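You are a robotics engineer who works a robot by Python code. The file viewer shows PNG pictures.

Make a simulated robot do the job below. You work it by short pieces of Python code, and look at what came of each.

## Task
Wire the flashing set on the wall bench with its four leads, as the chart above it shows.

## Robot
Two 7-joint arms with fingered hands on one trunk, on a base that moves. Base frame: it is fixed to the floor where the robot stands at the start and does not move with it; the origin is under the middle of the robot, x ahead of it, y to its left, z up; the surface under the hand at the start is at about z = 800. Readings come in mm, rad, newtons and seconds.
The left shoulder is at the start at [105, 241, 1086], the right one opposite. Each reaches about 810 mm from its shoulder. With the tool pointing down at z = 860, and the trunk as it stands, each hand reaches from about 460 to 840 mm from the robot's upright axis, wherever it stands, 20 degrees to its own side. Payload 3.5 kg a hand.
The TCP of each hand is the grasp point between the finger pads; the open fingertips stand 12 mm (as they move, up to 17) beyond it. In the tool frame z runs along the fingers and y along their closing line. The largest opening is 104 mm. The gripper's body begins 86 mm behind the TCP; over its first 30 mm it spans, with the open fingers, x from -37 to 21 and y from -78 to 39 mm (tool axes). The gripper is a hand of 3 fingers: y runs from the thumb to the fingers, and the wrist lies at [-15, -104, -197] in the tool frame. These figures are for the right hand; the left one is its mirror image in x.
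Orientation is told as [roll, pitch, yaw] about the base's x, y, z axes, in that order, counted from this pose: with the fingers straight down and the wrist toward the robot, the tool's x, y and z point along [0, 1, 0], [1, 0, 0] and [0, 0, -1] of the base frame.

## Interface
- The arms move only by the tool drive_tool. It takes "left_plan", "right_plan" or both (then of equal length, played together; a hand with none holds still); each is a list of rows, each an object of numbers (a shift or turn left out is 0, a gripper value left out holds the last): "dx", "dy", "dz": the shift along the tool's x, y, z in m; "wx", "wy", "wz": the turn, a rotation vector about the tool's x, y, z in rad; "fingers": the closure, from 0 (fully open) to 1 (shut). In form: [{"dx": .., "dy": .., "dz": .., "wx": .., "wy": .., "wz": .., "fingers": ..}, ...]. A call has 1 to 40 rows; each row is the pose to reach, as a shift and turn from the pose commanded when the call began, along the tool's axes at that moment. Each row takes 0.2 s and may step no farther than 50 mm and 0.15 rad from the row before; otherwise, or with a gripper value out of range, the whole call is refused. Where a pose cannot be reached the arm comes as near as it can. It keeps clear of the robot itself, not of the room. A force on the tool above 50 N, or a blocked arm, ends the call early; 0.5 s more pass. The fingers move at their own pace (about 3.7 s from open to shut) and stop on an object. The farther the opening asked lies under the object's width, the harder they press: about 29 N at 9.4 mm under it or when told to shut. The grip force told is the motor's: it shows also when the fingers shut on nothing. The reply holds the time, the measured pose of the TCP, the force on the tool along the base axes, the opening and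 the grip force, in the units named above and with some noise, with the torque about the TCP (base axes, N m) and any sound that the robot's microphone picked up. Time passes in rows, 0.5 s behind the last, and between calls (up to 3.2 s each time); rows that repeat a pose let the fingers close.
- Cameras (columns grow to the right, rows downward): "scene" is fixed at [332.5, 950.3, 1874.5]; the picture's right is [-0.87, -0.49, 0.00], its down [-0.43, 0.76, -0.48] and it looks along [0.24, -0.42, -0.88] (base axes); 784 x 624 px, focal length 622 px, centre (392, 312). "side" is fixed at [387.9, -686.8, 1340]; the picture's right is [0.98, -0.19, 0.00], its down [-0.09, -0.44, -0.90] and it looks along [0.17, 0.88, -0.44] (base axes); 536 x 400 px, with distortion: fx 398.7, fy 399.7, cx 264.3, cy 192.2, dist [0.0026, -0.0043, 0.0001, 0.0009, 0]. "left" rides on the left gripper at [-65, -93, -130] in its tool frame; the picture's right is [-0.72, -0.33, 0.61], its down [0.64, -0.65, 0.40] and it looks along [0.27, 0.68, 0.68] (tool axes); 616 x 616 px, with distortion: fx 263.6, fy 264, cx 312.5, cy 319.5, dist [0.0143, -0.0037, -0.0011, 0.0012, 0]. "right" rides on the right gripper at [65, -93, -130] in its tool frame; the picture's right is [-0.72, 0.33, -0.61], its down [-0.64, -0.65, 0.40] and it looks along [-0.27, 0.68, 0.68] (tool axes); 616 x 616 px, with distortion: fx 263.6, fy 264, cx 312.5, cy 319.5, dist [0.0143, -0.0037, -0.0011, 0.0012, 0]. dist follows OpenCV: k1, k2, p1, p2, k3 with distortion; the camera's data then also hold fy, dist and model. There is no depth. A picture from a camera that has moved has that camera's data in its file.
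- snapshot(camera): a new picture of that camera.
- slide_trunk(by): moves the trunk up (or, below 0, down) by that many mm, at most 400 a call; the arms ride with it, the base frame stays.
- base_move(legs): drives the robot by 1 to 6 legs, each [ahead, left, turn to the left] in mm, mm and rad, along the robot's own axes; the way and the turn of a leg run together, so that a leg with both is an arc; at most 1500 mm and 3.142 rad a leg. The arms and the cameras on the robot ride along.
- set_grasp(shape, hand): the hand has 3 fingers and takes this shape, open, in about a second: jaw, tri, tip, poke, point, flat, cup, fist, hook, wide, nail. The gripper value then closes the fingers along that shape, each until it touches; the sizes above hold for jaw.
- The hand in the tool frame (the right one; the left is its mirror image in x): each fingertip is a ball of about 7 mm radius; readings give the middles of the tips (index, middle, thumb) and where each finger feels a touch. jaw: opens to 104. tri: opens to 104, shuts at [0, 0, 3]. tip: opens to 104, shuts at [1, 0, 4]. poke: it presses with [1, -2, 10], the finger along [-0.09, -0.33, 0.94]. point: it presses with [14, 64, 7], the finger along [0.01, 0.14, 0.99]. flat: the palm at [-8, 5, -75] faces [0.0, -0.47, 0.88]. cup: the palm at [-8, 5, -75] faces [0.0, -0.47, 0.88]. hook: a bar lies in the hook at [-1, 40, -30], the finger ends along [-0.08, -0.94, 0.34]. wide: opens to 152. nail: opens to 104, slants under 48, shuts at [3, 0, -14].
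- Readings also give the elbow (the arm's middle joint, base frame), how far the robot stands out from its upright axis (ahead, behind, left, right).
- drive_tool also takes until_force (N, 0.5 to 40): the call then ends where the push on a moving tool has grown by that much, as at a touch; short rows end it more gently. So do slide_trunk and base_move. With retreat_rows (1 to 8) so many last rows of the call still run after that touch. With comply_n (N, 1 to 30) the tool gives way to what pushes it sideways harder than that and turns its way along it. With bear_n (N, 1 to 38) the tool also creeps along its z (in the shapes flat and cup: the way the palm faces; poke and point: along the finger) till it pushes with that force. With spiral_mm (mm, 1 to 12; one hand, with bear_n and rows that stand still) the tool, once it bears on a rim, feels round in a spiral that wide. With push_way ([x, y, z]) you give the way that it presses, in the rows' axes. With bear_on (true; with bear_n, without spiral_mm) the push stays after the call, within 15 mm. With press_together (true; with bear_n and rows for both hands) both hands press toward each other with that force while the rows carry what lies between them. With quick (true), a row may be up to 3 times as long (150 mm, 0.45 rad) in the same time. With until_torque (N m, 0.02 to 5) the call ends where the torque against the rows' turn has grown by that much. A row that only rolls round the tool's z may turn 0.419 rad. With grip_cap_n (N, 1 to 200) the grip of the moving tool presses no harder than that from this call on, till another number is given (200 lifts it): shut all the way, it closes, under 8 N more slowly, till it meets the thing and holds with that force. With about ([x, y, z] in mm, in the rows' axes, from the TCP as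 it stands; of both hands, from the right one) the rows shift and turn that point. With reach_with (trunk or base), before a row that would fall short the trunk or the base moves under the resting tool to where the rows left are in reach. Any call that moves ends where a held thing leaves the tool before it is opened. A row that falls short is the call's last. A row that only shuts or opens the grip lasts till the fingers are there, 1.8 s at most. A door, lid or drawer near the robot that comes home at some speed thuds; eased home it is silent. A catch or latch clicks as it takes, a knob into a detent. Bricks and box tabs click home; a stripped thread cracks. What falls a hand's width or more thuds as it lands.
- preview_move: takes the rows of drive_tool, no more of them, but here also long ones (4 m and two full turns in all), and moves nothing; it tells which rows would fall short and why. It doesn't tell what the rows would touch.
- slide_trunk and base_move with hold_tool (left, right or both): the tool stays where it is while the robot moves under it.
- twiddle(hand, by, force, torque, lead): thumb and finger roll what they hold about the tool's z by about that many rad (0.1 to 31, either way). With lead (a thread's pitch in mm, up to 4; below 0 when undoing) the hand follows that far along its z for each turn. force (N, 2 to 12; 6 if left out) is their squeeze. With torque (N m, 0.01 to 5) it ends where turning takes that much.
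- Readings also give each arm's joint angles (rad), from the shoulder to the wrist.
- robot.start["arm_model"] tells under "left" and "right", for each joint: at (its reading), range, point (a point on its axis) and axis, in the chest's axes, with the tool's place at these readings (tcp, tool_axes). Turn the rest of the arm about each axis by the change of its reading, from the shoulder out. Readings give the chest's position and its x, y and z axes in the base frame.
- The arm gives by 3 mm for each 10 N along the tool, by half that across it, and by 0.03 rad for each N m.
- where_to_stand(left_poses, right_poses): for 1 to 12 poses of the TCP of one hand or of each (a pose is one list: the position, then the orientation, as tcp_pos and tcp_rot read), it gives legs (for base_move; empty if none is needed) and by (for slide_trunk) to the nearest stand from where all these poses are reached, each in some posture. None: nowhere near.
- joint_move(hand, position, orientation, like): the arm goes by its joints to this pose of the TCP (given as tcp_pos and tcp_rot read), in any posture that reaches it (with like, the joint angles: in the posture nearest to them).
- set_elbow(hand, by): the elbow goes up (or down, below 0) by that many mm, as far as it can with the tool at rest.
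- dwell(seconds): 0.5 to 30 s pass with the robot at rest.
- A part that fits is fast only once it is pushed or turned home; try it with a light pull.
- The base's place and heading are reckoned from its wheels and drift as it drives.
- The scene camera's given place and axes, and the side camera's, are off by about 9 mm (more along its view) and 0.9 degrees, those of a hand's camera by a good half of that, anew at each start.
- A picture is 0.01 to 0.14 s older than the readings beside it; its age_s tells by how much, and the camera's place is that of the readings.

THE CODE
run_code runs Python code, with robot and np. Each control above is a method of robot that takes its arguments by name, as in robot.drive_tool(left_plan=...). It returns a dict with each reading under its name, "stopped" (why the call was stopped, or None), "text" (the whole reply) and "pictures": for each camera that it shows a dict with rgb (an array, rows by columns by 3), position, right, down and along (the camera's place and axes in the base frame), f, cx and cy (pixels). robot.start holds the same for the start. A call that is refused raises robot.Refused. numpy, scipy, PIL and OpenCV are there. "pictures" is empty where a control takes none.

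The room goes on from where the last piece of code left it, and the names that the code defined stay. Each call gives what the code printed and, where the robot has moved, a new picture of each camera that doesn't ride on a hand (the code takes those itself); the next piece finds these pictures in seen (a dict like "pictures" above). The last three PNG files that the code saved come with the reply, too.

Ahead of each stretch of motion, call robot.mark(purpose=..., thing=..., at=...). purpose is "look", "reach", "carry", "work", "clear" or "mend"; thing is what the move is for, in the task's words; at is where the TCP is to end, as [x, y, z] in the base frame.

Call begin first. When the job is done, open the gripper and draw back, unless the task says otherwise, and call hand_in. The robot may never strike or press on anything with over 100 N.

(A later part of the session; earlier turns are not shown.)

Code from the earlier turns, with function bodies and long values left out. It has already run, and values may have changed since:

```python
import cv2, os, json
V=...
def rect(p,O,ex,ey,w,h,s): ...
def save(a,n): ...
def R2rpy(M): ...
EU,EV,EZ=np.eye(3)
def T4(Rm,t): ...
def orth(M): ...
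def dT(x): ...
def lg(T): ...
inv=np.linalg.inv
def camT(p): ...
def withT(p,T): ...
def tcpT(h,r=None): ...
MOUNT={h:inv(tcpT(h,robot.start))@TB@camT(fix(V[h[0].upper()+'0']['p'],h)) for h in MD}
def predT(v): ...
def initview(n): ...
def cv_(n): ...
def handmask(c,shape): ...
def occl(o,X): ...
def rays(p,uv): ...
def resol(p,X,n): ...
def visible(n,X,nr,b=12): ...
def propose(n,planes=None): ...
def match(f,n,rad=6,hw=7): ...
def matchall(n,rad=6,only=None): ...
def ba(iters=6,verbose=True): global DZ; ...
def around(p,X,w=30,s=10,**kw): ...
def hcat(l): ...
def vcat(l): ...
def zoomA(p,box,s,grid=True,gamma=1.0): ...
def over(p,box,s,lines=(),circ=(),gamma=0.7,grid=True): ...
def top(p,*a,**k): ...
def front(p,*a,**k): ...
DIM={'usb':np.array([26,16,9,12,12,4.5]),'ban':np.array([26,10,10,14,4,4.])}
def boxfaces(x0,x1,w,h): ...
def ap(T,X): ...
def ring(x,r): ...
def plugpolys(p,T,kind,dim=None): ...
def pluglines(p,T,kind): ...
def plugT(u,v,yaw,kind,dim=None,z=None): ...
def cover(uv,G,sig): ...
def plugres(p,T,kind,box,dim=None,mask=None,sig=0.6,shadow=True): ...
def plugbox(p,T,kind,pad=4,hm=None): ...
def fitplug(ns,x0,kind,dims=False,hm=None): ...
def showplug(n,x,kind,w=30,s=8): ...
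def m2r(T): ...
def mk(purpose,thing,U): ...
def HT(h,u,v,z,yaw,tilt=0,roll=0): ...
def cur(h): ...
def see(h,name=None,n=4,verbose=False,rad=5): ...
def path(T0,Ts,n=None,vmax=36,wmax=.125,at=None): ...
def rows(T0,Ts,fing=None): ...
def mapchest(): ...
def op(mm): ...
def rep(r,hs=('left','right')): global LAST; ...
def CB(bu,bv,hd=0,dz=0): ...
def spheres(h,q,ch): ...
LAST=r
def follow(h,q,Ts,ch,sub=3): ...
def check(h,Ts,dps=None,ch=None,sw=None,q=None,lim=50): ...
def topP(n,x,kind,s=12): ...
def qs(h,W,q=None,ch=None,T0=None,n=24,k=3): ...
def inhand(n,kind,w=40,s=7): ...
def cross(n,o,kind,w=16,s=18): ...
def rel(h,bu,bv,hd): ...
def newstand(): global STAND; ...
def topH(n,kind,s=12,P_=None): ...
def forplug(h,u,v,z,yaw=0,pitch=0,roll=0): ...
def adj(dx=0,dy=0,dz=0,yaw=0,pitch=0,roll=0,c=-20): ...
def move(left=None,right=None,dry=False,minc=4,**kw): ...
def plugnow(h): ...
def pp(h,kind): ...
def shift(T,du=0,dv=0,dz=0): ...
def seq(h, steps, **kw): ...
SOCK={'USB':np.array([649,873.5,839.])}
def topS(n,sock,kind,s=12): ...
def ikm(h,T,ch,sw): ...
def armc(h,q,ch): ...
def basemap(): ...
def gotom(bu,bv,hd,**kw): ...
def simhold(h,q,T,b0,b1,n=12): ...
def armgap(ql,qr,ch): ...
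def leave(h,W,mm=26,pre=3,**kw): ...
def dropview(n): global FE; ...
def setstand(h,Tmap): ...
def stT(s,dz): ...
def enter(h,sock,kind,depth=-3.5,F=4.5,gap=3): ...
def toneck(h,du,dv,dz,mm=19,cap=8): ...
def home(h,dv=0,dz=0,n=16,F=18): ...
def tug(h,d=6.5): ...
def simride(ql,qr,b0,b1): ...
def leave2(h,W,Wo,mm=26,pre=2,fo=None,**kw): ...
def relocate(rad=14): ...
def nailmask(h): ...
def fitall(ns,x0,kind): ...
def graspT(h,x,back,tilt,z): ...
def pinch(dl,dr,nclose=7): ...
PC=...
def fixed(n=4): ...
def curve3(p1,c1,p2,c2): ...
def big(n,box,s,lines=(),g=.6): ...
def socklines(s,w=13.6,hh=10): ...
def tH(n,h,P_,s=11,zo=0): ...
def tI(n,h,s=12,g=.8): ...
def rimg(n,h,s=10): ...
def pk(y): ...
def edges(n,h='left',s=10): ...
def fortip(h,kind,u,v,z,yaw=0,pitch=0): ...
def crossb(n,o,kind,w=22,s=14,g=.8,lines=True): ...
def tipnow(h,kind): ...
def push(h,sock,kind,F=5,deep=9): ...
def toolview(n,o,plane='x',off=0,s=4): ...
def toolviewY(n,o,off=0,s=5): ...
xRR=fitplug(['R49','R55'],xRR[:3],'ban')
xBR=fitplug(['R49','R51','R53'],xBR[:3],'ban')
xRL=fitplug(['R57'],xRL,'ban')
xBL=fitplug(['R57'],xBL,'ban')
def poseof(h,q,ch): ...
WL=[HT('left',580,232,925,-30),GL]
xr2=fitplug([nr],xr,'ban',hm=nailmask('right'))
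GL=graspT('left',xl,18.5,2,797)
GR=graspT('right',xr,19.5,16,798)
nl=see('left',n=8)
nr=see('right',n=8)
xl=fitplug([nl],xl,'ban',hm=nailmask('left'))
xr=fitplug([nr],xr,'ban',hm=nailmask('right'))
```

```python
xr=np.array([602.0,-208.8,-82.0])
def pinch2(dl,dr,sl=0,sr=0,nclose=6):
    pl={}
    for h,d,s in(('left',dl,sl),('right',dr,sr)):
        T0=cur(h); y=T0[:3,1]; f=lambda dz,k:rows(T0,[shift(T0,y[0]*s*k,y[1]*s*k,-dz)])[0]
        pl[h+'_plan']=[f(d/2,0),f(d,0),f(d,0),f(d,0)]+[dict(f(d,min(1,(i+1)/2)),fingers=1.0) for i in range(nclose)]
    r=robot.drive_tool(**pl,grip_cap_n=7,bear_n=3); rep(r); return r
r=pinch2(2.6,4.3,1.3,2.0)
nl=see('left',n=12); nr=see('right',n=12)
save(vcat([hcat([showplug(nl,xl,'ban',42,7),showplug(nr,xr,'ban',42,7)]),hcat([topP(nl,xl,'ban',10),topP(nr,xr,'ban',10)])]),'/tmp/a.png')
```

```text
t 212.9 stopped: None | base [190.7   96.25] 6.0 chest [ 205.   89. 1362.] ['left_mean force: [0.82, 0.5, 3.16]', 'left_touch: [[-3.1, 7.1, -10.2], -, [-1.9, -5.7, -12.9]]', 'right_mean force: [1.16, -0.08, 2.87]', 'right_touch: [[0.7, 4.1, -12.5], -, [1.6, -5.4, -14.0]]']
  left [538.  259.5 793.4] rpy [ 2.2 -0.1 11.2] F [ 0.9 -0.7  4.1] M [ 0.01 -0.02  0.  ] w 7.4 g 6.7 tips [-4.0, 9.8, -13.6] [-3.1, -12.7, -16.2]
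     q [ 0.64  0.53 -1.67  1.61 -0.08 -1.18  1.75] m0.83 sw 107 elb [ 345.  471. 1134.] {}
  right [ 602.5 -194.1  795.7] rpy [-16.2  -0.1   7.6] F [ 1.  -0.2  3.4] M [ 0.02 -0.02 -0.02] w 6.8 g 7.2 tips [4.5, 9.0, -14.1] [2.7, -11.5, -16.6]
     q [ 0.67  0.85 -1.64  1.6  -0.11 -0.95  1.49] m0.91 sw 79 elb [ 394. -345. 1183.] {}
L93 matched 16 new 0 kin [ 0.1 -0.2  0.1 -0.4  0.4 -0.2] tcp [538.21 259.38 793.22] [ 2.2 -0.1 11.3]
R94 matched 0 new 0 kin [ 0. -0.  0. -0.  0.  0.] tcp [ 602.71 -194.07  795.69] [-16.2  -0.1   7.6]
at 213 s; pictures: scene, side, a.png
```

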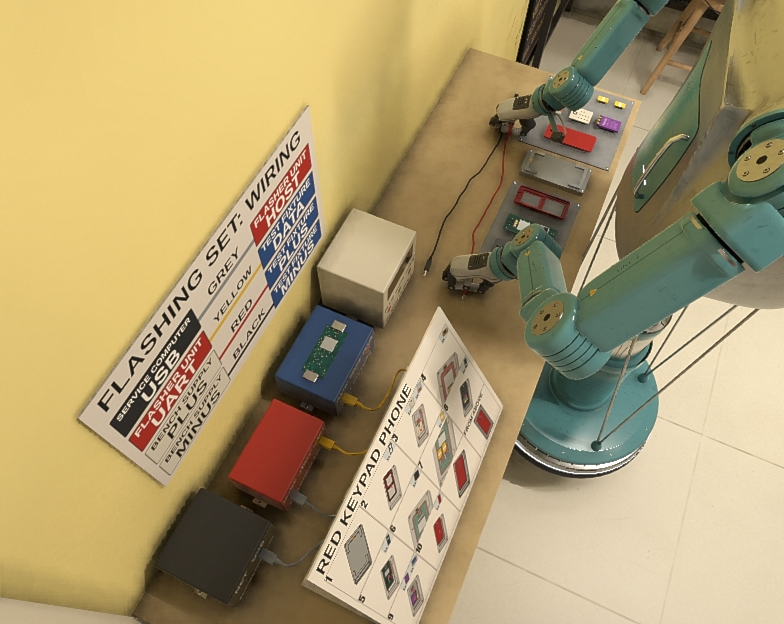

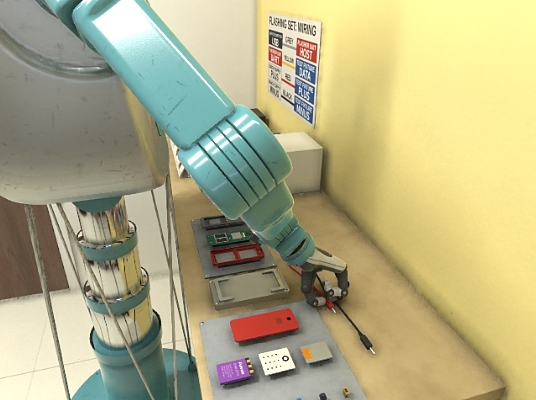

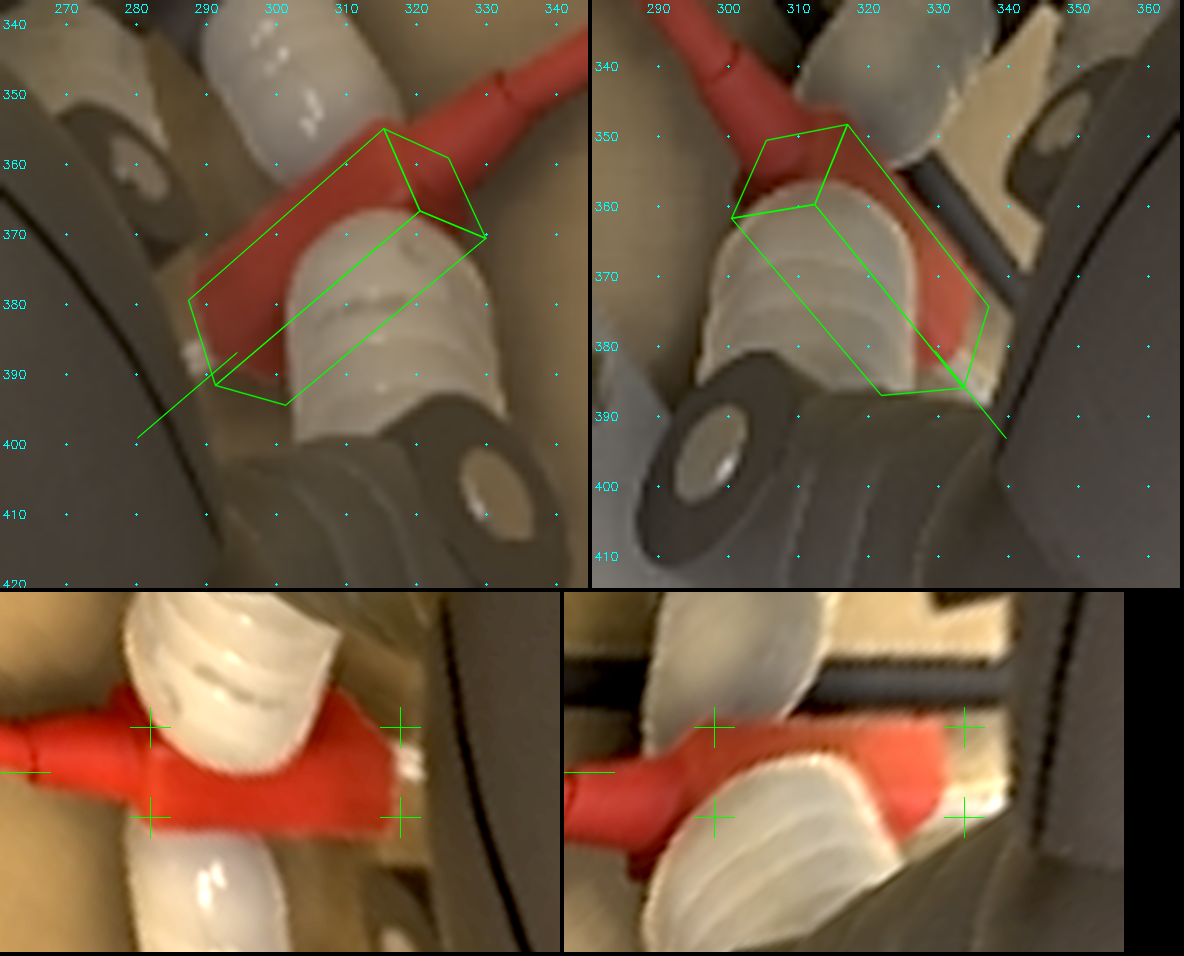

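```python
REF={'left':nl,'right':nr}
PC['left']=inv(V[nl]['T'])@plugT(*xl,'ban')@adj(-0.8,-1.5,0,yaw=-1.2); PC['right']=inv(V[nr]['T'])@plugT(*xr,'ban')@adj(-1.9,1.0,0,yaw=1.2); PC0={h:PC[h].copy() for h in PC}
for h in PC: print(h,(MOUNT[h]@PC[h])[:3].round(3))
TL=cur('left');TR=cur('right')
WL=[shift(TL,dz=18),HT('left',550,245,880,3,2),HT('left',585,218,955,-28,1),HT('left',630,200,992,-67,0)]
WR=[shift(TR,dz=18),HT('right',610,-182,882,17,15),HT('right',636,-160,955,42,14),HT('right',668,-138,992,72,12)]
AT=[1,3,5,7.5]
move(left=WL,right=WR,at=AT,dry=True)
mk('carry','red lead',[615,479,826])
r=move(left=WL,right=WR,at=AT,grip_cap_n=10,fl=1.0,fr=1.0)
nl=see('left',n=12); nr=see('right',n=12)
save(vcat([hcat([topH(REF['left'],'ban'),topH(REF['right'],'ban')]),hcat([topH(nl,'ban'),topH(nr,'ban')]),hcat([crossb(nr,nl,'ban',18,14),crossb(nl,nr,'ban',18,14)])]),'/tmp/b.png')
save(hcat([V[nl]['p']['rgb'],V[nr]['p']['rgb']]),'/tmp/a.png')
```

```text
left [[  1.     0.02   0.04  13.4 ]
 [  0.02  -1.     0.    -0.88]
 [  0.04  -0.    -1.   -10.78]]
right [[ -0.96   0.03  -0.28 -14.55]
 [  0.03   1.     0.    -1.25]
 [  0.28  -0.01  -0.96  -4.94]]
  check left sw 106 100 76 margin 0.51 err 0.0 {} q_end [ 1.46  0.6  -1.94  1.65  1.58 -0.5  -0.28]
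  check right sw 79 77 68 margin 0.46 err 0.0 {} q_end [ 1.54  1.08 -2.08  1.78  1.65 -0.37 -0.68]
25 rows every row is in reach
t 218.6 stopped: None | base [190.7   96.25] 6.0 chest [ 206.   89. 1362.] ['left_touch: [[-1.1, 3.6, -11.0], -, [-1.5, -6.0, -11.3]]', 'right_touch: [[0.9, 4.2, -11.3], -, [0.9, -5.9, -11.4]]']
  left [630.2 200.6 991.4] rpy [  0.1   0.1 -66.4] F [-0.6  0.4 -0.5] M [-0.01 -0.02  0.  ] w 6.4 g 10.0 tips [-3.0, 8.7, -14.0] [-3.7, -12.7, -15.4]
     q [ 1.48  0.59 -1.96  1.66  1.58 -0.48 -0.26] m0.60 sw 75 elb [ 449.  501. 1315.] {}
  right [ 668.6 -138.4  990.6] rpy [-11.8  -0.   71.8] F [-0.4 -1.1 -0.2] M [-0.   -0.02 -0.01] w 5.5 g 9.8 tips [2.7, 8.8, -13.0] [3.1, -11.8, -15.5]
     q [ 1.55  1.08 -2.09  1.78  1.65 -0.36 -0.67] m0.48 sw 68 elb [ 435. -386. 1337.] {}
L95 matched 22 new 1 kin [ 0.2  0.7  0.2  0.2 -0.   0.4] tcp [630.53 201.35 990.89] [  0.1   0.1 -66.5]
R96 matched 37 new 0 kin [-0.4 -0.   0.3 -0.7 -0.8 -0.6] tcp [ 668.56 -138.19  989.98] [-11.8   0.   71.8]
at 219 s; pictures: scene, side, b.png, a.png
```

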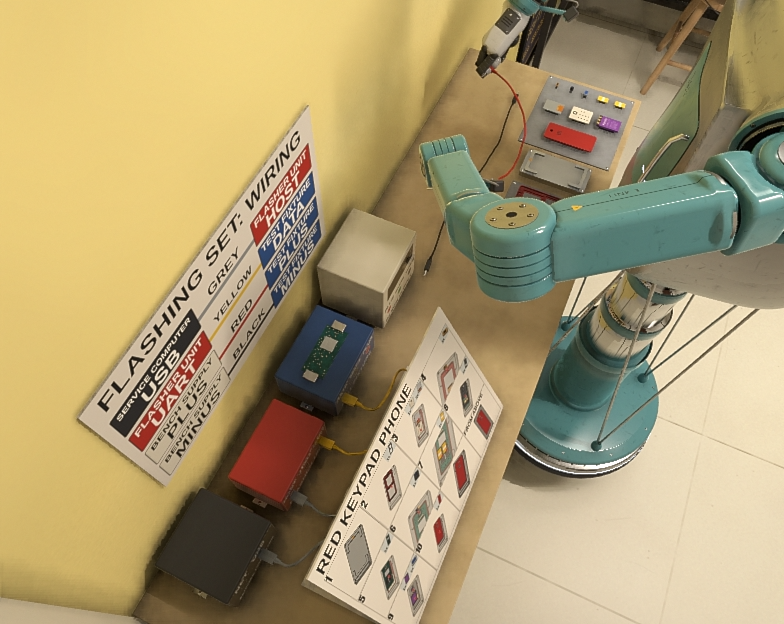

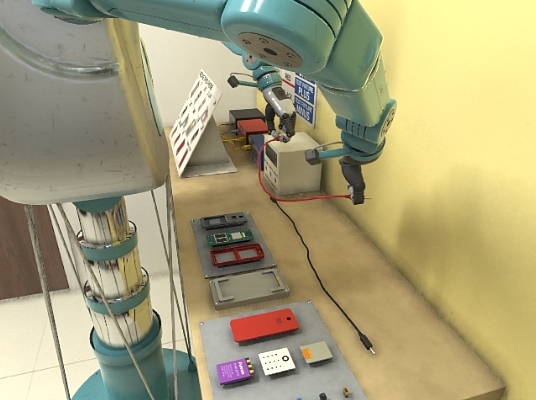

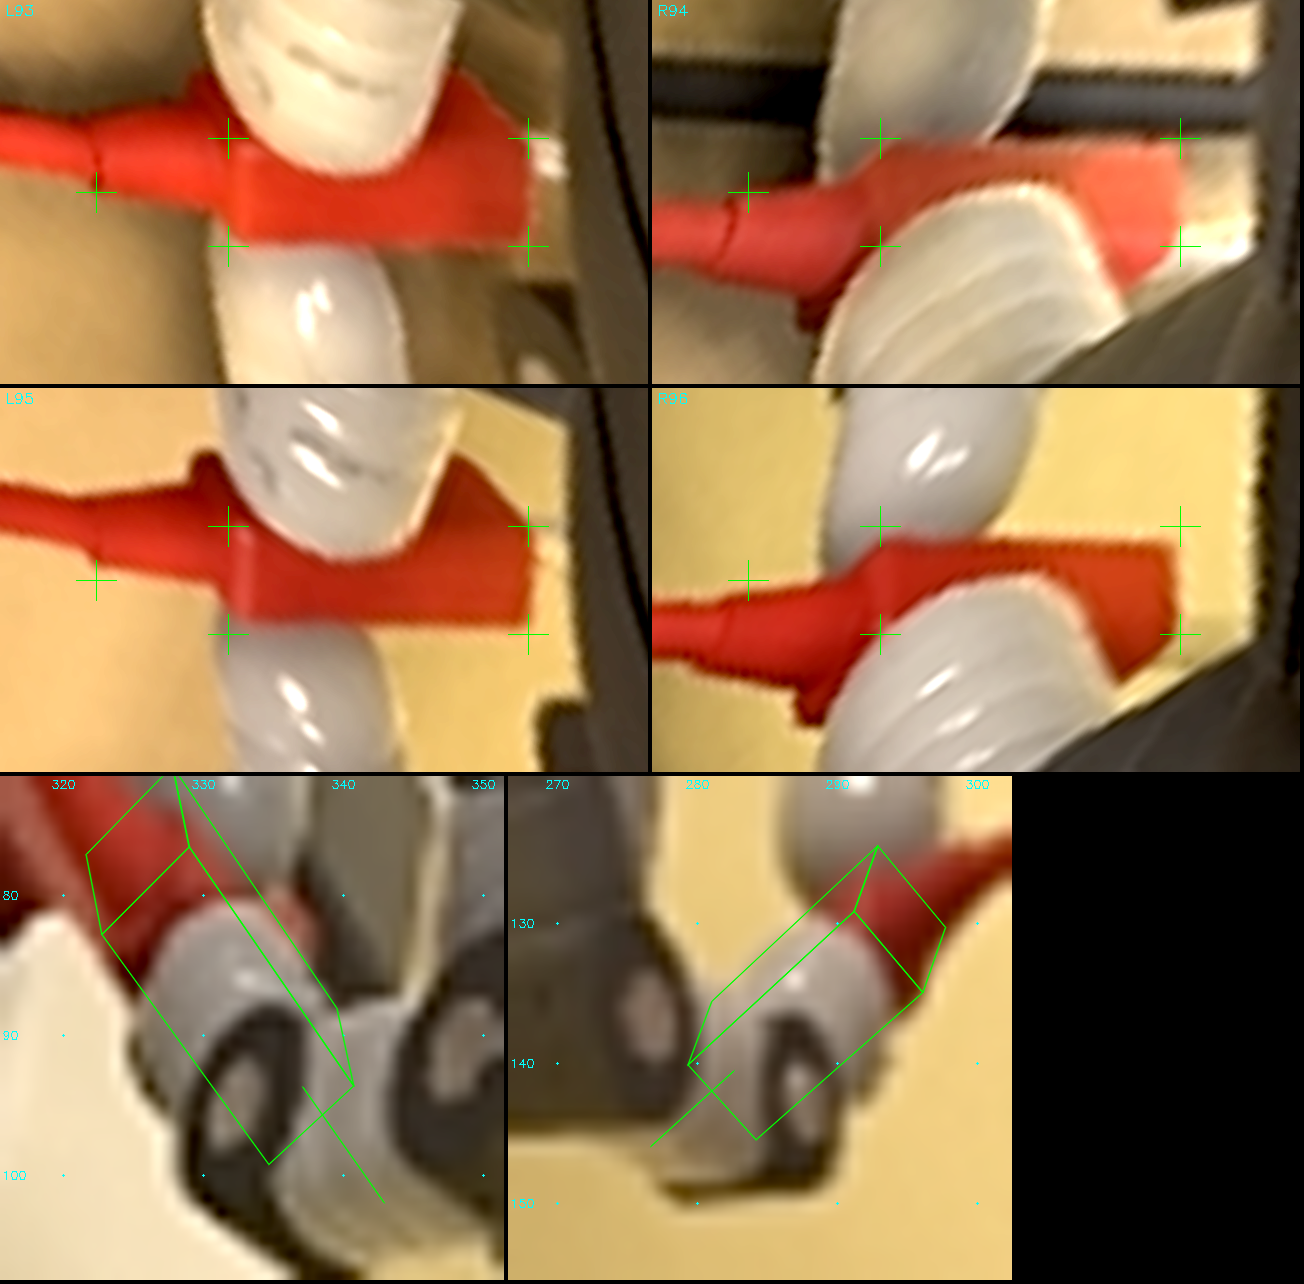

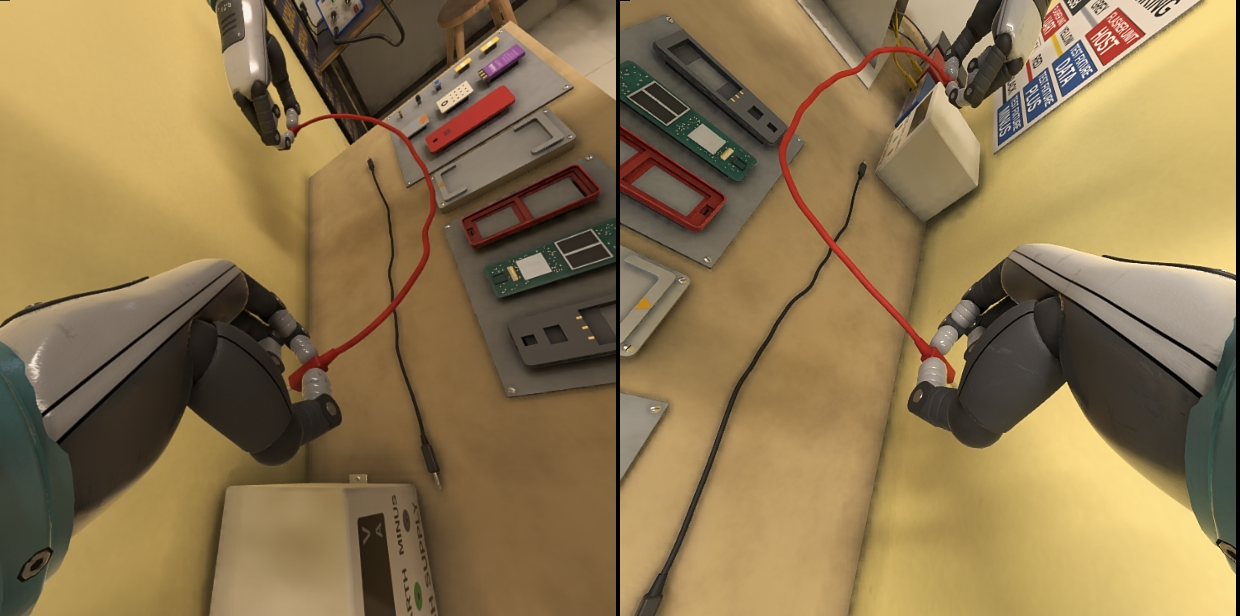

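```python
PC['left']=PC0['left']@adj(0.4,0.2,-0.7,yaw=-0.5); PC['right']=PC0['right']@adj(0,0,-0.7,yaw=-0.6)
ql=np.array(LAST['left_joint angles']); qr=np.array(LAST['right_joint angles']); b1=basemap()
TF=forplug('left',630,482.3,838.3); print(TF[:3,3],np.degrees(R2rpy(TF[:3,:3])))
TG=forplug('right',630,387.3,838.3); print(TG[:3,3],np.degrees(R2rpy(TG[:3,:3])))
for b2 in [(188,500,-15),(188,490,-12),(188,520,-15)]:
    ch2=CB(*b2); print(b2); simride(ql,qr,b1,b2); TL=poseof('left',ql,ch2); TR=poseof('right',qr,ch2); print('  ',TL[:3,3].round(),TR[:3,3].round())
    check('left',path(TL,[HT('left',642,476,945,-90,-8),HT('left',620,480,888,-90,-9),HT('left',612,481,850,-90,-4),TF]),q=ql,ch=ch2); check('right',path(TR,[HT('right',600,240,900,85,16),TG,shift(TG,20)]),q=qr,ch=ch2)
```

```text
[616.66 480.98 827.72] [  2.17  -0.08 -88.51]
[617.46 388.99 830.19] [-16.24  -0.09  89.04]
(188, 500, -15)
  ride {'leftsup': (62, 'thumb', 0.5), 'leftcard': (47, 'cam', 0.7)}
   [638. 454. 991.] [556. 124. 990.]
  check left sw 77 81 73 margin 0.58 err 0.0 {'card': (20, 'cam', 3), 'sup': (22, 'fing', 3), 'box': (19, 'palm', 7)} q_end [ 1.1   0.49 -1.99  1.3   1.69 -0.24 -0.67]
  check right sw 68 80 90 margin 0.50 err 0.0 {'sup': (5, 'palm', 17), 'box': (25, 'fing', 17)} q_end [ 1.01  0.15 -1.76  0.85  2.06 -0.53 -1.67]
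(188, 490, -12)
  ride {'leftsup': (62, 'thumb', 0.6), 'leftcard': (46, 'cam', 0.7)}
   [640. 468. 991.] [575. 133. 990.]
  check left sw 77 82 77 margin 0.64 err 0.0 {'card': (20, 'cam', 3), 'sup': (22, 'fing', 3), 'box': (19, 'palm', 7)} q_end [ 1.07  0.46 -1.93  1.26  1.76 -0.3  -0.8 ]
  check right sw 68 77 87 margin 0.50 err 0.0 {'sup': (5, 'palm', 16), 'box': (25, 'fing', 16)} q_end [ 1.02  0.21 -1.8   0.94  2.02 -0.46 -1.57]
(188, 520, -15)
  ride {'leftsup': (62, 'thumb', 0.5), 'leftcard': (47, 'cam', 0.7)}
   [638. 474. 991.] [556. 144. 990.]
  check left sw 77 82 74 margin 0.57 err 0.0 {'card': (19, 'cam', 3), 'sup': (23, 'fing', 3), 'box': (19, 'palm', 7)} q_end [ 1.11  0.43 -2.    1.26  1.67 -0.24 -0.62]
  check right sw 68 79 89 margin 0.51 err 0.0 {'sup': (5, 'palm', 16), 'box': (25, 'fing', 16)} q_end [ 1.01  0.19 -1.75  0.86  2.09 -0.55 -1.72]
at 219 s; pictures: none, as the robot has not moved
```

```python
r=gotom(186,510,-15); relocate(); print(basemap())
nl=see('left'); nr=see('right'); print(basemap())
save(hcat([V[nl]['p']['rgb'],V[nr]['p']['rgb']]),'/tmp/a.png')
WL=[HT('left',642,476,945,-88,-8),HT('left',620,480,888,-89,-9),HT('left',612,481,850,-89,-4),TF]
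WR=[HT('right',596,235,885,86,14)]
move(left=WL,right=WR,dry=True)
```

```text
t 221.0 stopped: None | base [176.53 513.32] -13.3 chest [ 197.  506. 1361.] ['left_touch: [[-1.4, 4.2, -11.0], -, [-1.6, -6.0, -10.8]]', 'right_touch: [[0.6, 4.3, -11.2], -, [1.8, -5.9, -10.8]]']
  left [635.3 470.4 991. ] rpy [  0.1  -0.  -86. ] F [-0.7  0.4 -0.2] M [-0.01  0.01  0.03] w 6.4 g 9.8 tips [-3.0, 8.7, -14.0] [-3.7, -12.7, -15.4]
     q [ 1.48  0.59 -1.96  1.66  1.57 -0.48 -0.26] m0.60 sw 75 elb [ 565.  813. 1314.] {'card': (47, 'cam')}
  right [557.8 138.5 991.2] rpy [-11.9   0.1  52.2] F [0.3 0.5 0.7] M [-0.02  0.   -0.02] w 5.5 g 10.1 tips [2.7, 8.8, -13.0] [3.1, -11.8, -15.5]
     q [ 1.55  1.08 -2.09  1.78  1.64 -0.36 -0.67] m0.48 sw 68 elb [ 254.  -18. 1337.] {}
relocate 167 157 [  0.98  -2.49 -14.56] [ -5.94  -7.12 -29.46]
[185.64 500.78 -14.97]
L97 matched 64 new 2 kin [ 0.3  0.2  0.4 -0.3 -0.1  0.4] tcp [635.77 456.7  990.42] [  0.1   0.  -86.8]
R98 matched 130 new 1 kin [-0.4  0.2  0.1 -0.5 -0.5 -0.5] tcp [553.01 125.63 990.71] [-11.9   0.1  51.4]
[185.74 500.85 -14.93]
  check left sw 76 81 74 margin 0.60 err 0.0 {'card': (18, 'cam', 3), 'sup': (22, 'fing', 3), 'box': (19, 'palm', 7)} q_end [ 1.09  0.48 -1.97  1.29  1.7  -0.26 -0.7 ]
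  check right sw 68 74 80 margin 0.49 err 0.0 {} q_end [ 1.12  0.63 -1.74  1.24  2.1  -0.63 -1.69]
8 rows every row is in reach
at 221 s; pictures: scene, side, a.png
```

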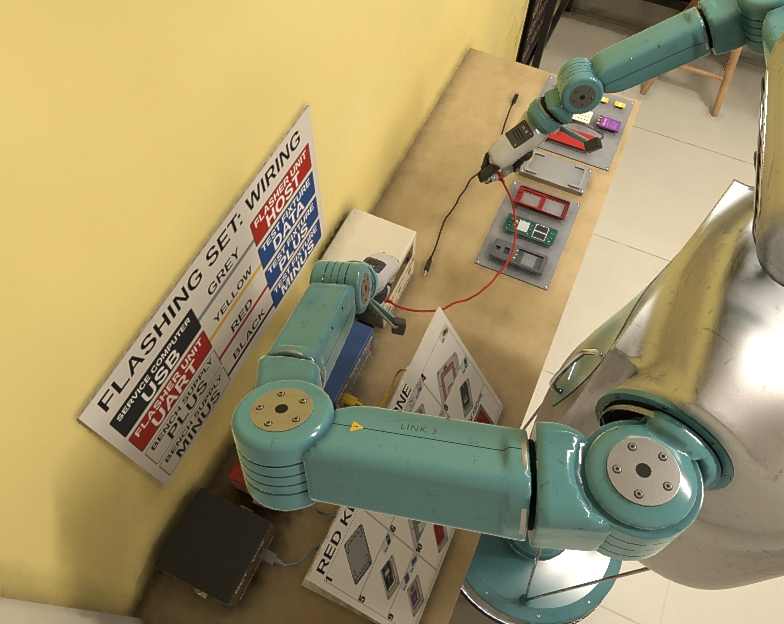

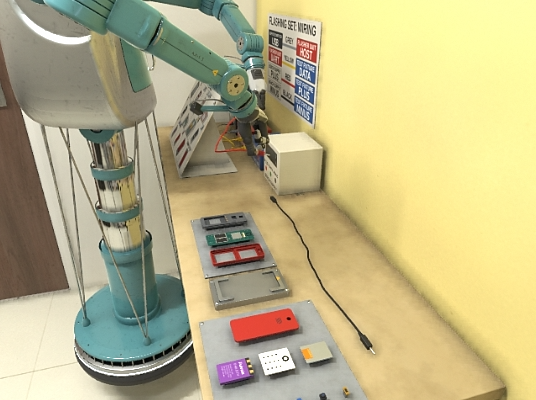

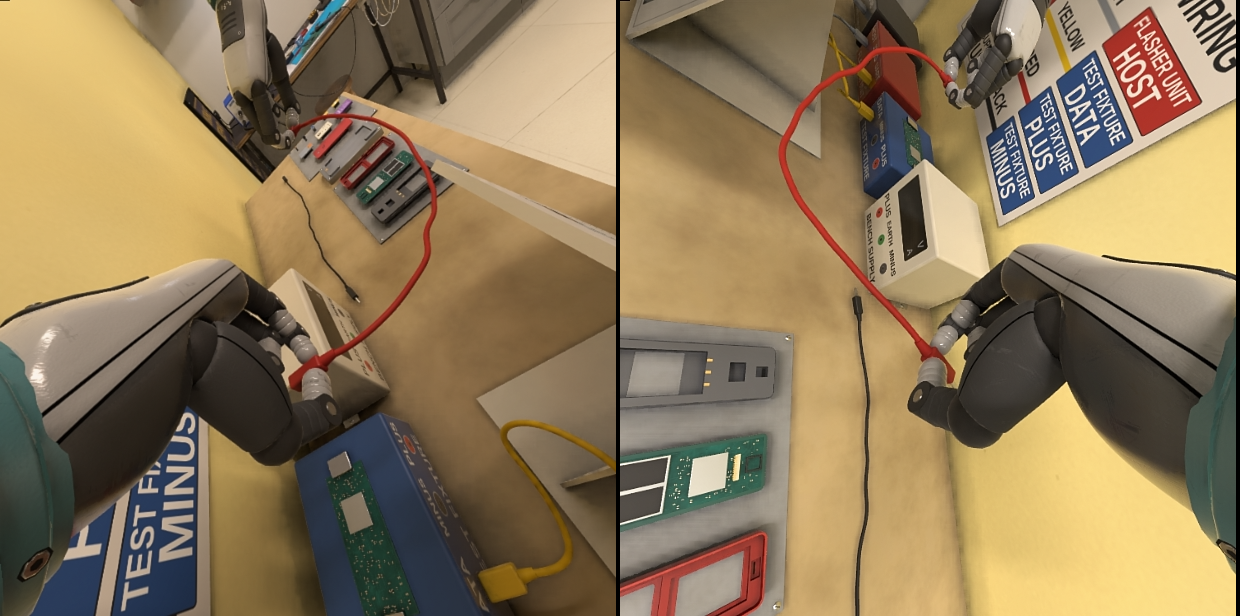

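```python
WR=[HT('right',598,180,925,74,10),HT('right',622,208,846,88,8)]
r=move(left=WL,right=WR,n=12,hold=1)
nl=see('left',n=16); nr=see('right',n=24); pp('left','ban')
save(hcat([V[nl]['p']['rgb'],V[nr]['p']['rgb']]),'/tmp/a.png')
save(vcat([hcat([topH(nl,'ban'),topH(nr,'ban')]),hcat([crossb(nr,nl,'ban',18,12),crossb(nr,nl,'ban',18,12,lines=False),crossb(nl,nr,'ban',18,12)]),front(cv_(nl),600,450,u=649.9,z1=870,z0=820,s=8,gamma=.55,st=10)]),'/tmp/b.png')
```

```text
t 224.0 stopped: None | base [176.52 513.22] -13.3 chest [ 198.  497. 1361.] ['left_touch: [[-0.5, 4.2, -11.3], -, [-0.8, -6.7, -12.0]]', 'right_touch: [[0.8, 3.4, -10.8], -, [0.5, -5.4, -11.4]]']
  left [616.1 478.5 827.8] rpy [  2.1  -0.1 -88.4] F [ 0.1 -0.1 -0.3] M [ 0.01 -0.    0.01] w 6.3 g 10.0 tips [-3.0, 8.7, -14.0] [-1.3, -11.7, -15.4]
     q [ 1.09  0.48 -1.95  1.29  1.68 -0.27 -0.68] m0.61 sw 76 elb [ 539.  776. 1212.] {'card': (27, 'cam'), 'sup': (34, 'fing'), 'box': (20, 'palm')}
  right [621.3 206.5 844.8] rpy [-8.3  0.1 87.9] F [-0.1 -0.2 -1. ] M [ 0.04 -0.    0.02] w 5.5 g 10.0 tips [2.7, 8.8, -13.0] [3.1, -11.8, -15.5]
     q [ 1.03  0.35 -1.63  0.6   2.26 -0.96 -2.01] m0.56 sw 85 elb [ 373.  123. 1199.] {'sup': (30, 'fing')}
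L99 matched 35 new 4 kin [-0.5  0.4 -1.  -1.1  1.   1.9] tcp [616.65 479.91 828.46] [  2.1   0.1 -88.5]
R100 matched 32 new 1 kin [ 1.2 -1.6  0.  -0.5 -1.2  2. ] tcp [620.61 208.51 845.89] [-8.2  0.1 87.8]
  shoulder [630.01 481.16 839.1 ] tip [643.51 481.16 839.09] rpy [0.1 0.  0. ]
at 224 s; pictures: scene, side, a.png, b.png
```

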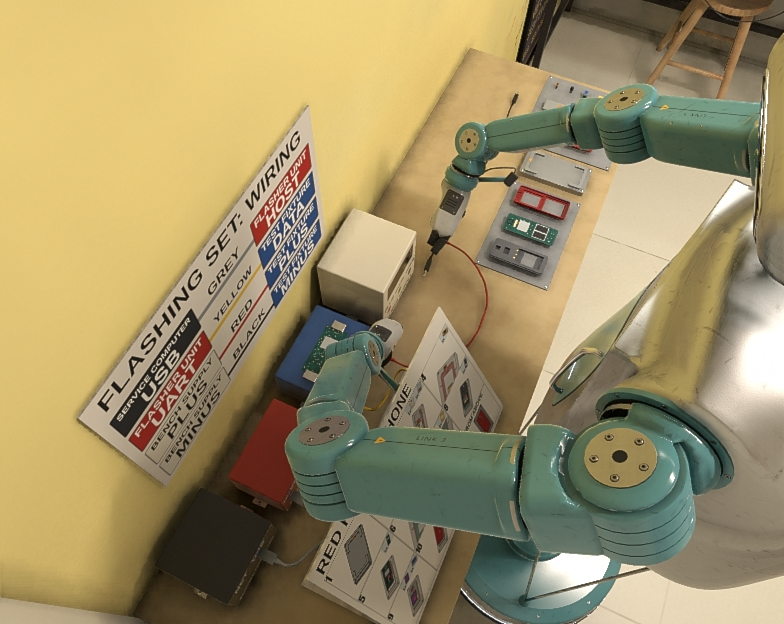

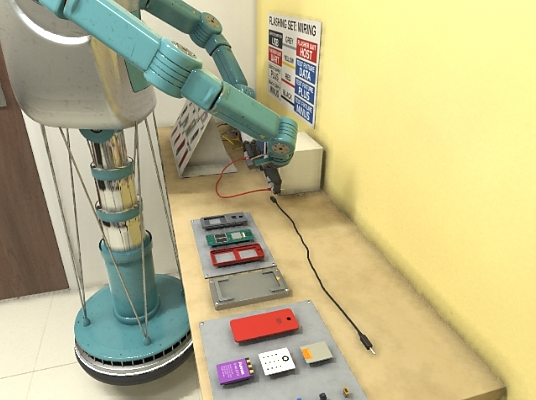

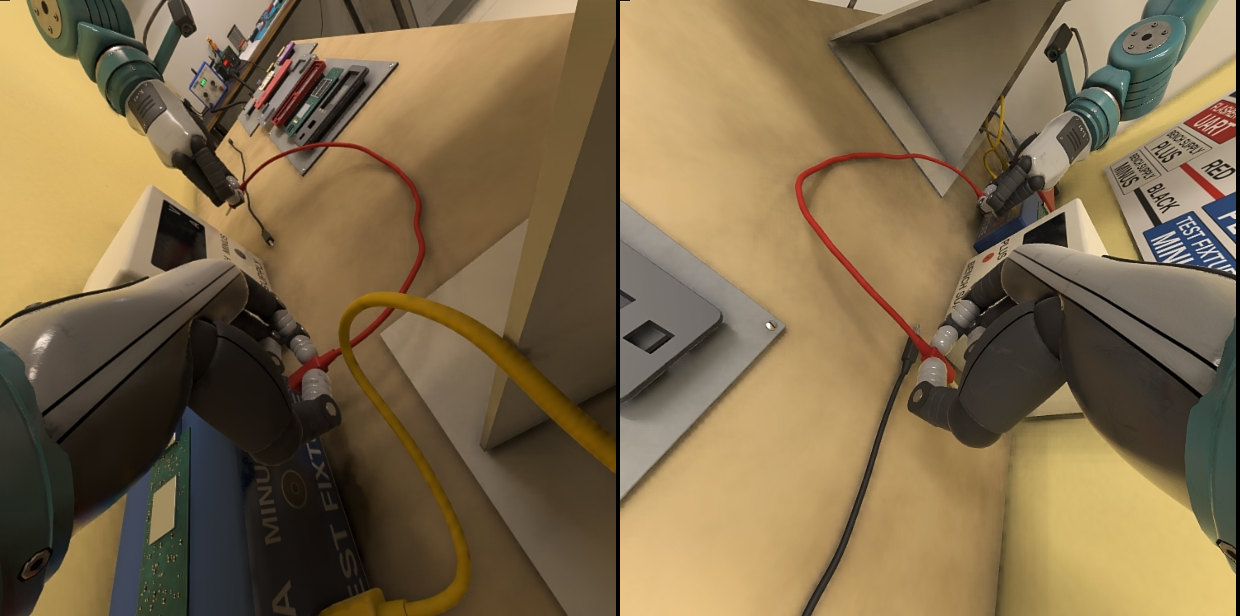

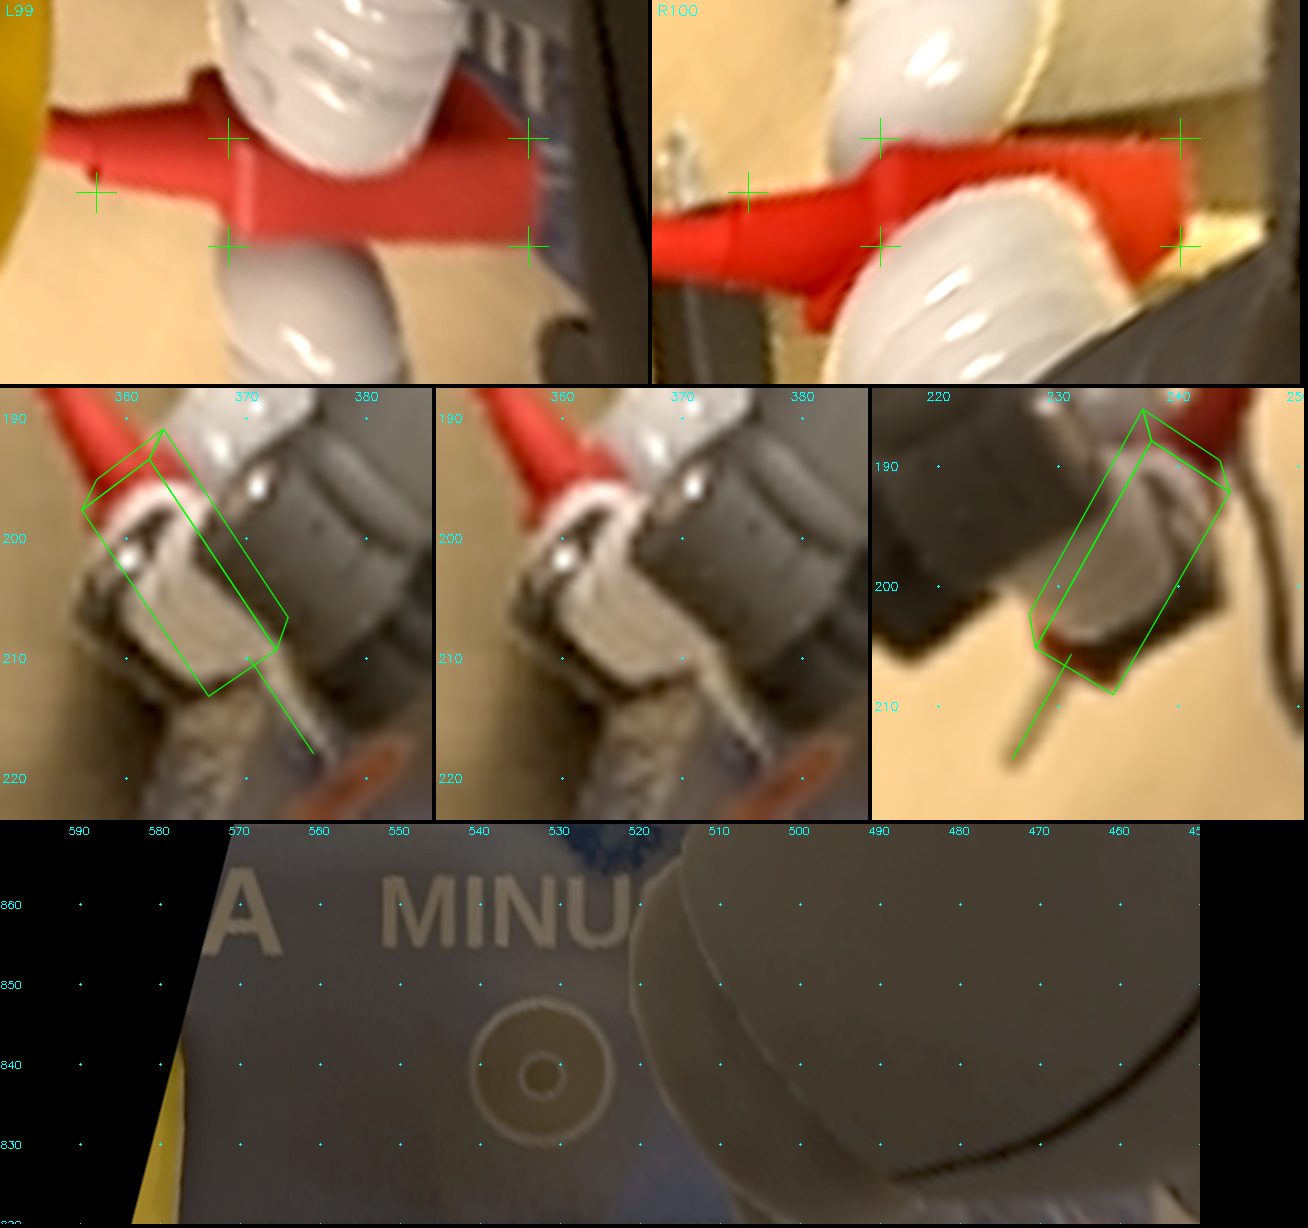

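```python
def sideS(n,h,sock,kind='ban',s=16,g=.7):
    S_=SOCK[sock]; T=plugnow(h); tp=ap(T,[DIM[kind][3],0,0]); a=rect(cv_(n),[S_[0]-30,tp[1],S_[2]+15],EU,-EZ,38,30,s).astype(float); lo,hi=np.percentile(a,[1,99]); a=(np.clip((a-lo)/(hi-lo),0,1)**g*255).astype(np.uint8).copy()
    o=cv_(n)['position']; f=lambda X:(lambda Y:(int((Y[0]-S_[0]+30)*s),int((S_[2]+15-Y[2])*s)))(o+(X-o)*(tp[1]-o[1])/(X[1]-o[1]))
    cv2.drawMarker(a,f(S_),(0,255,255),cv2.MARKER_CROSS,16,1)
    for X in(tp,T[:3,3]): cv2.drawMarker(a,f(X),(0,255,0),cv2.MARKER_CROSS,16,1)
    return a
save(hcat([sideS(nr,'left','FPLUS'),big(nl,(275,365,310,400),14,list(pluglines(cv_(nl),plugnow('left'),'ban')))]),'/tmp/b.png')
```

```text
at 224 s; pictures: b.png
```

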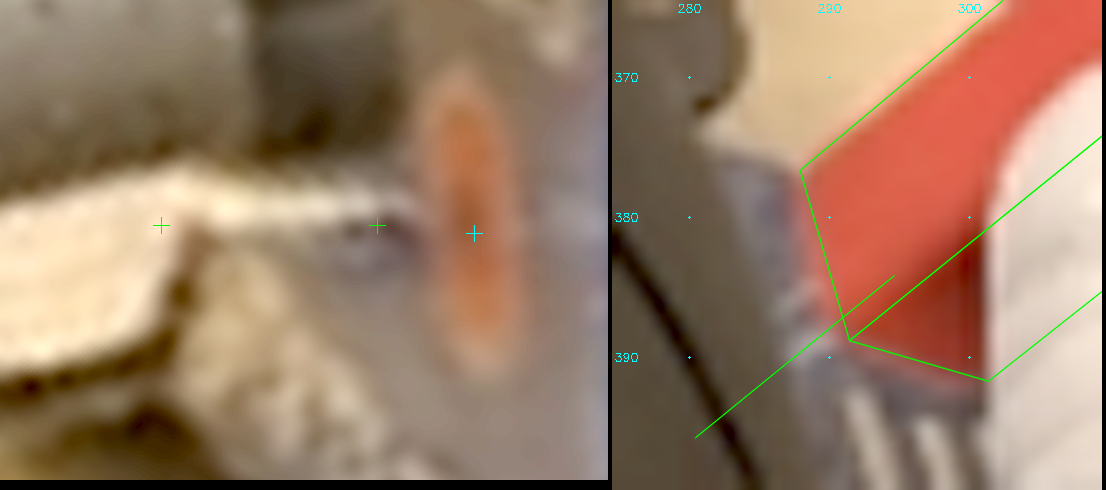

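```python
PC['left']=PC['left']@adj(0.4,0.2,0); SOCK['FPLUS']=np.array([649.9,482.3,838.6]); SOCK['FMINUS']=np.array([649.9,532.4,838.6])
mk('work','red lead plug into fixture PLUS',[636,481,828])
r=push('left','FPLUS','ban',F=5,deep=11); pp('left','ban')
nl=see('left',n=8); pp('left','ban'); nr=see('right',n=12)
save(vcat([hcat([topH(nl,'ban'),topS(nl,'FPLUS','ban')]),sideS(nr,'left','FPLUS')]),'/tmp/b.png')
```

```text
t 227.3 stopped: stopped in row 14 (left hand): the force on the tool changed by as much as was asked; the commanded pose now lies on the row's line, as far along as the tool got | base [176.52 513.22] -13.3 chest [ 198.  498. 1361.] ['left_touch: [[-0.2, 5.0, -10.5], -, [-0.3, -6.4, -12.0]]', 'right_touch: [[1.1, 3.7, -10.9], -, [1.4, -6.1, -11.5]]', "stopped in row 14 (left hand): the force on the tool changed by as much as was asked; the commanded pose now lies on the row's line, as far along as the tool got"]
  left [629.  482.2 826.6] rpy [  2.1   0.1 -88.5] F [-0.5 -1.1  0.5] M [-0.04 -0.03 -0.01] w 6.3 g 9.9 tips [-3.0, 8.7, -14.0] [-3.2, -12.3, -15.4]
     q [ 1.05  0.48 -1.87  1.23  1.75 -0.33 -0.81] m0.69 sw 79 elb [ 534.  777. 1204.] {'card': (31, 'fore'), 'sup': (27, 'fing'), 'box': (10, 'palm')}
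  shoulder [642.79 483.64 837.26] tip [656.29 483.64 837.25] rpy [0.2 0.  0. ]
L101 matched 44 new 6 kin [-0.6 -0.2 -0.2  1.2  0.4 -0.4] tcp [629.17 481.83 827.22] [  2.1   0.1 -88.6]
  shoulder [642.94 483.29 837.88] tip [656.44 483.28 837.86] rpy [ 0.2  0.1 -0. ]
R102 matched 30 new 1 kin [ 0.9 -0.7  0.2 -1.4 -0.7  0.7] tcp [621.08 208.43 845.56] [-8.3  0.1 87.7]
at 227 s; pictures: scene, side, b.png
```

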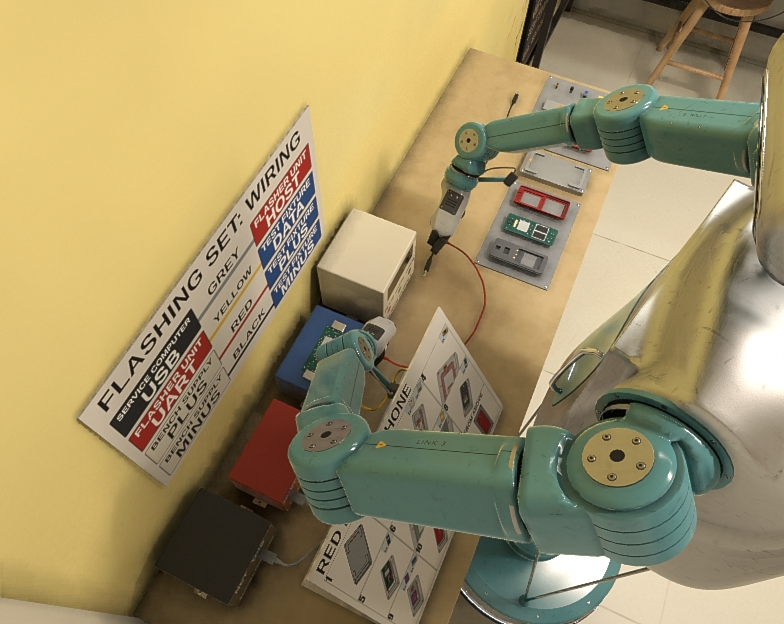

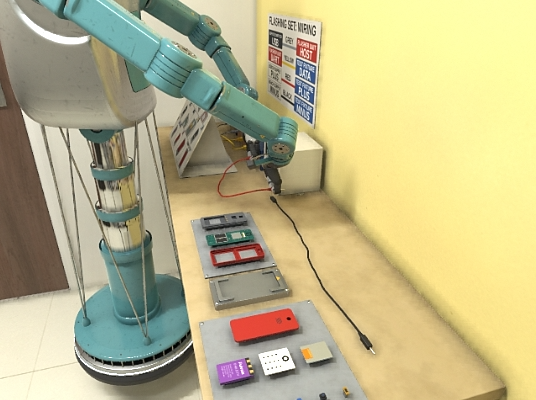

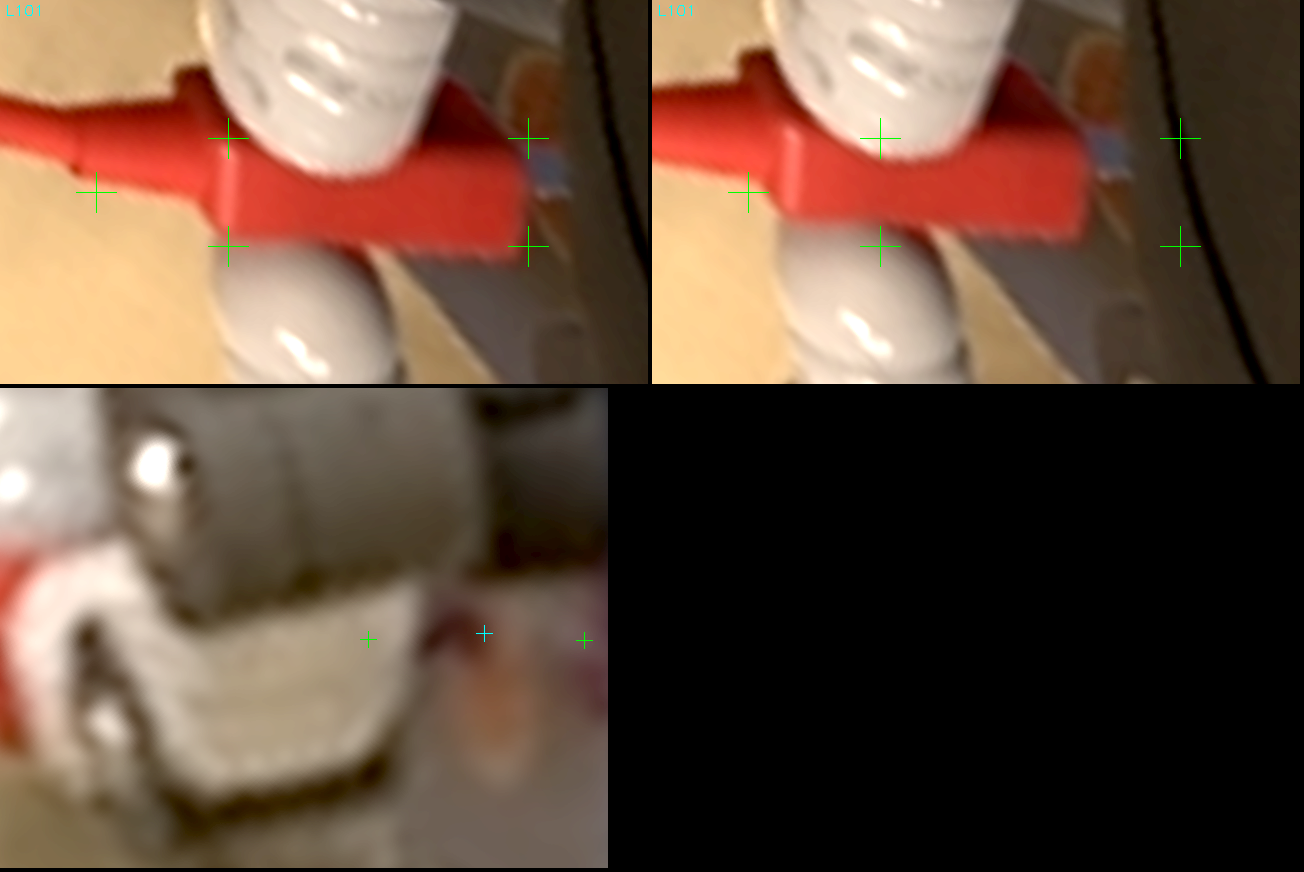

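```python
r=seq('left',[(0.6,-1,.2)]+[(1.2*i+.5,-1.6,.4) for i in range(1,6)],until_force=8); pp('left','ban')
nl=see('left',n=8); pp('left','ban')
save(hcat([topH(nl,'ban'),topS(nl,'FPLUS','ban')]),'/tmp/b.png')
```

```text
t 228.9 stopped: None | base [176.42 513.23] -13.3 chest [ 198.  498. 1361.] ['left_touch: [[-0.8, 4.3, -11.0], [18.4, 24.2, -32.5], [-2.1, -6.9, -11.7]]', 'right_touch: [[1.3, 4.3, -11.0], -, [0.3, -6.1, -11.0]]']
  left [631.2 480.2 827.6] rpy [  1.9   0.1 -88.8] F [-6.6 -0.2  0.6] M [ 0.04 -0.15 -0.04] w 5.7 g 10.4 tips [-3.0, 8.7, -14.0] [-3.2, -12.3, -15.4]
     q [ 1.04  0.48 -1.85  1.21  1.77 -0.35 -0.84] m0.72 sw 80 elb [ 534.  775. 1203.] {'card': (33, 'fore'), 'sup': (23, 'fing'), 'box': (10, 'palm')}
  shoulder [644.97 481.53 838.21] tip [658.47 481.47 838.15] rpy [ 0.2  0.2 -0.3]
L103 matched 44 new 3 kin [-0.3  0.4 -0.  -1.   0.3 -0.7] tcp [631.75 480.5  827.6 ] [  1.9   0.2 -88.8]
  shoulder [645.56 481.89 838.21] tip [659.06 481.83 838.15] rpy [ 0.3  0.3 -0.2]
at 229 s; pictures: scene, side, b.png
```

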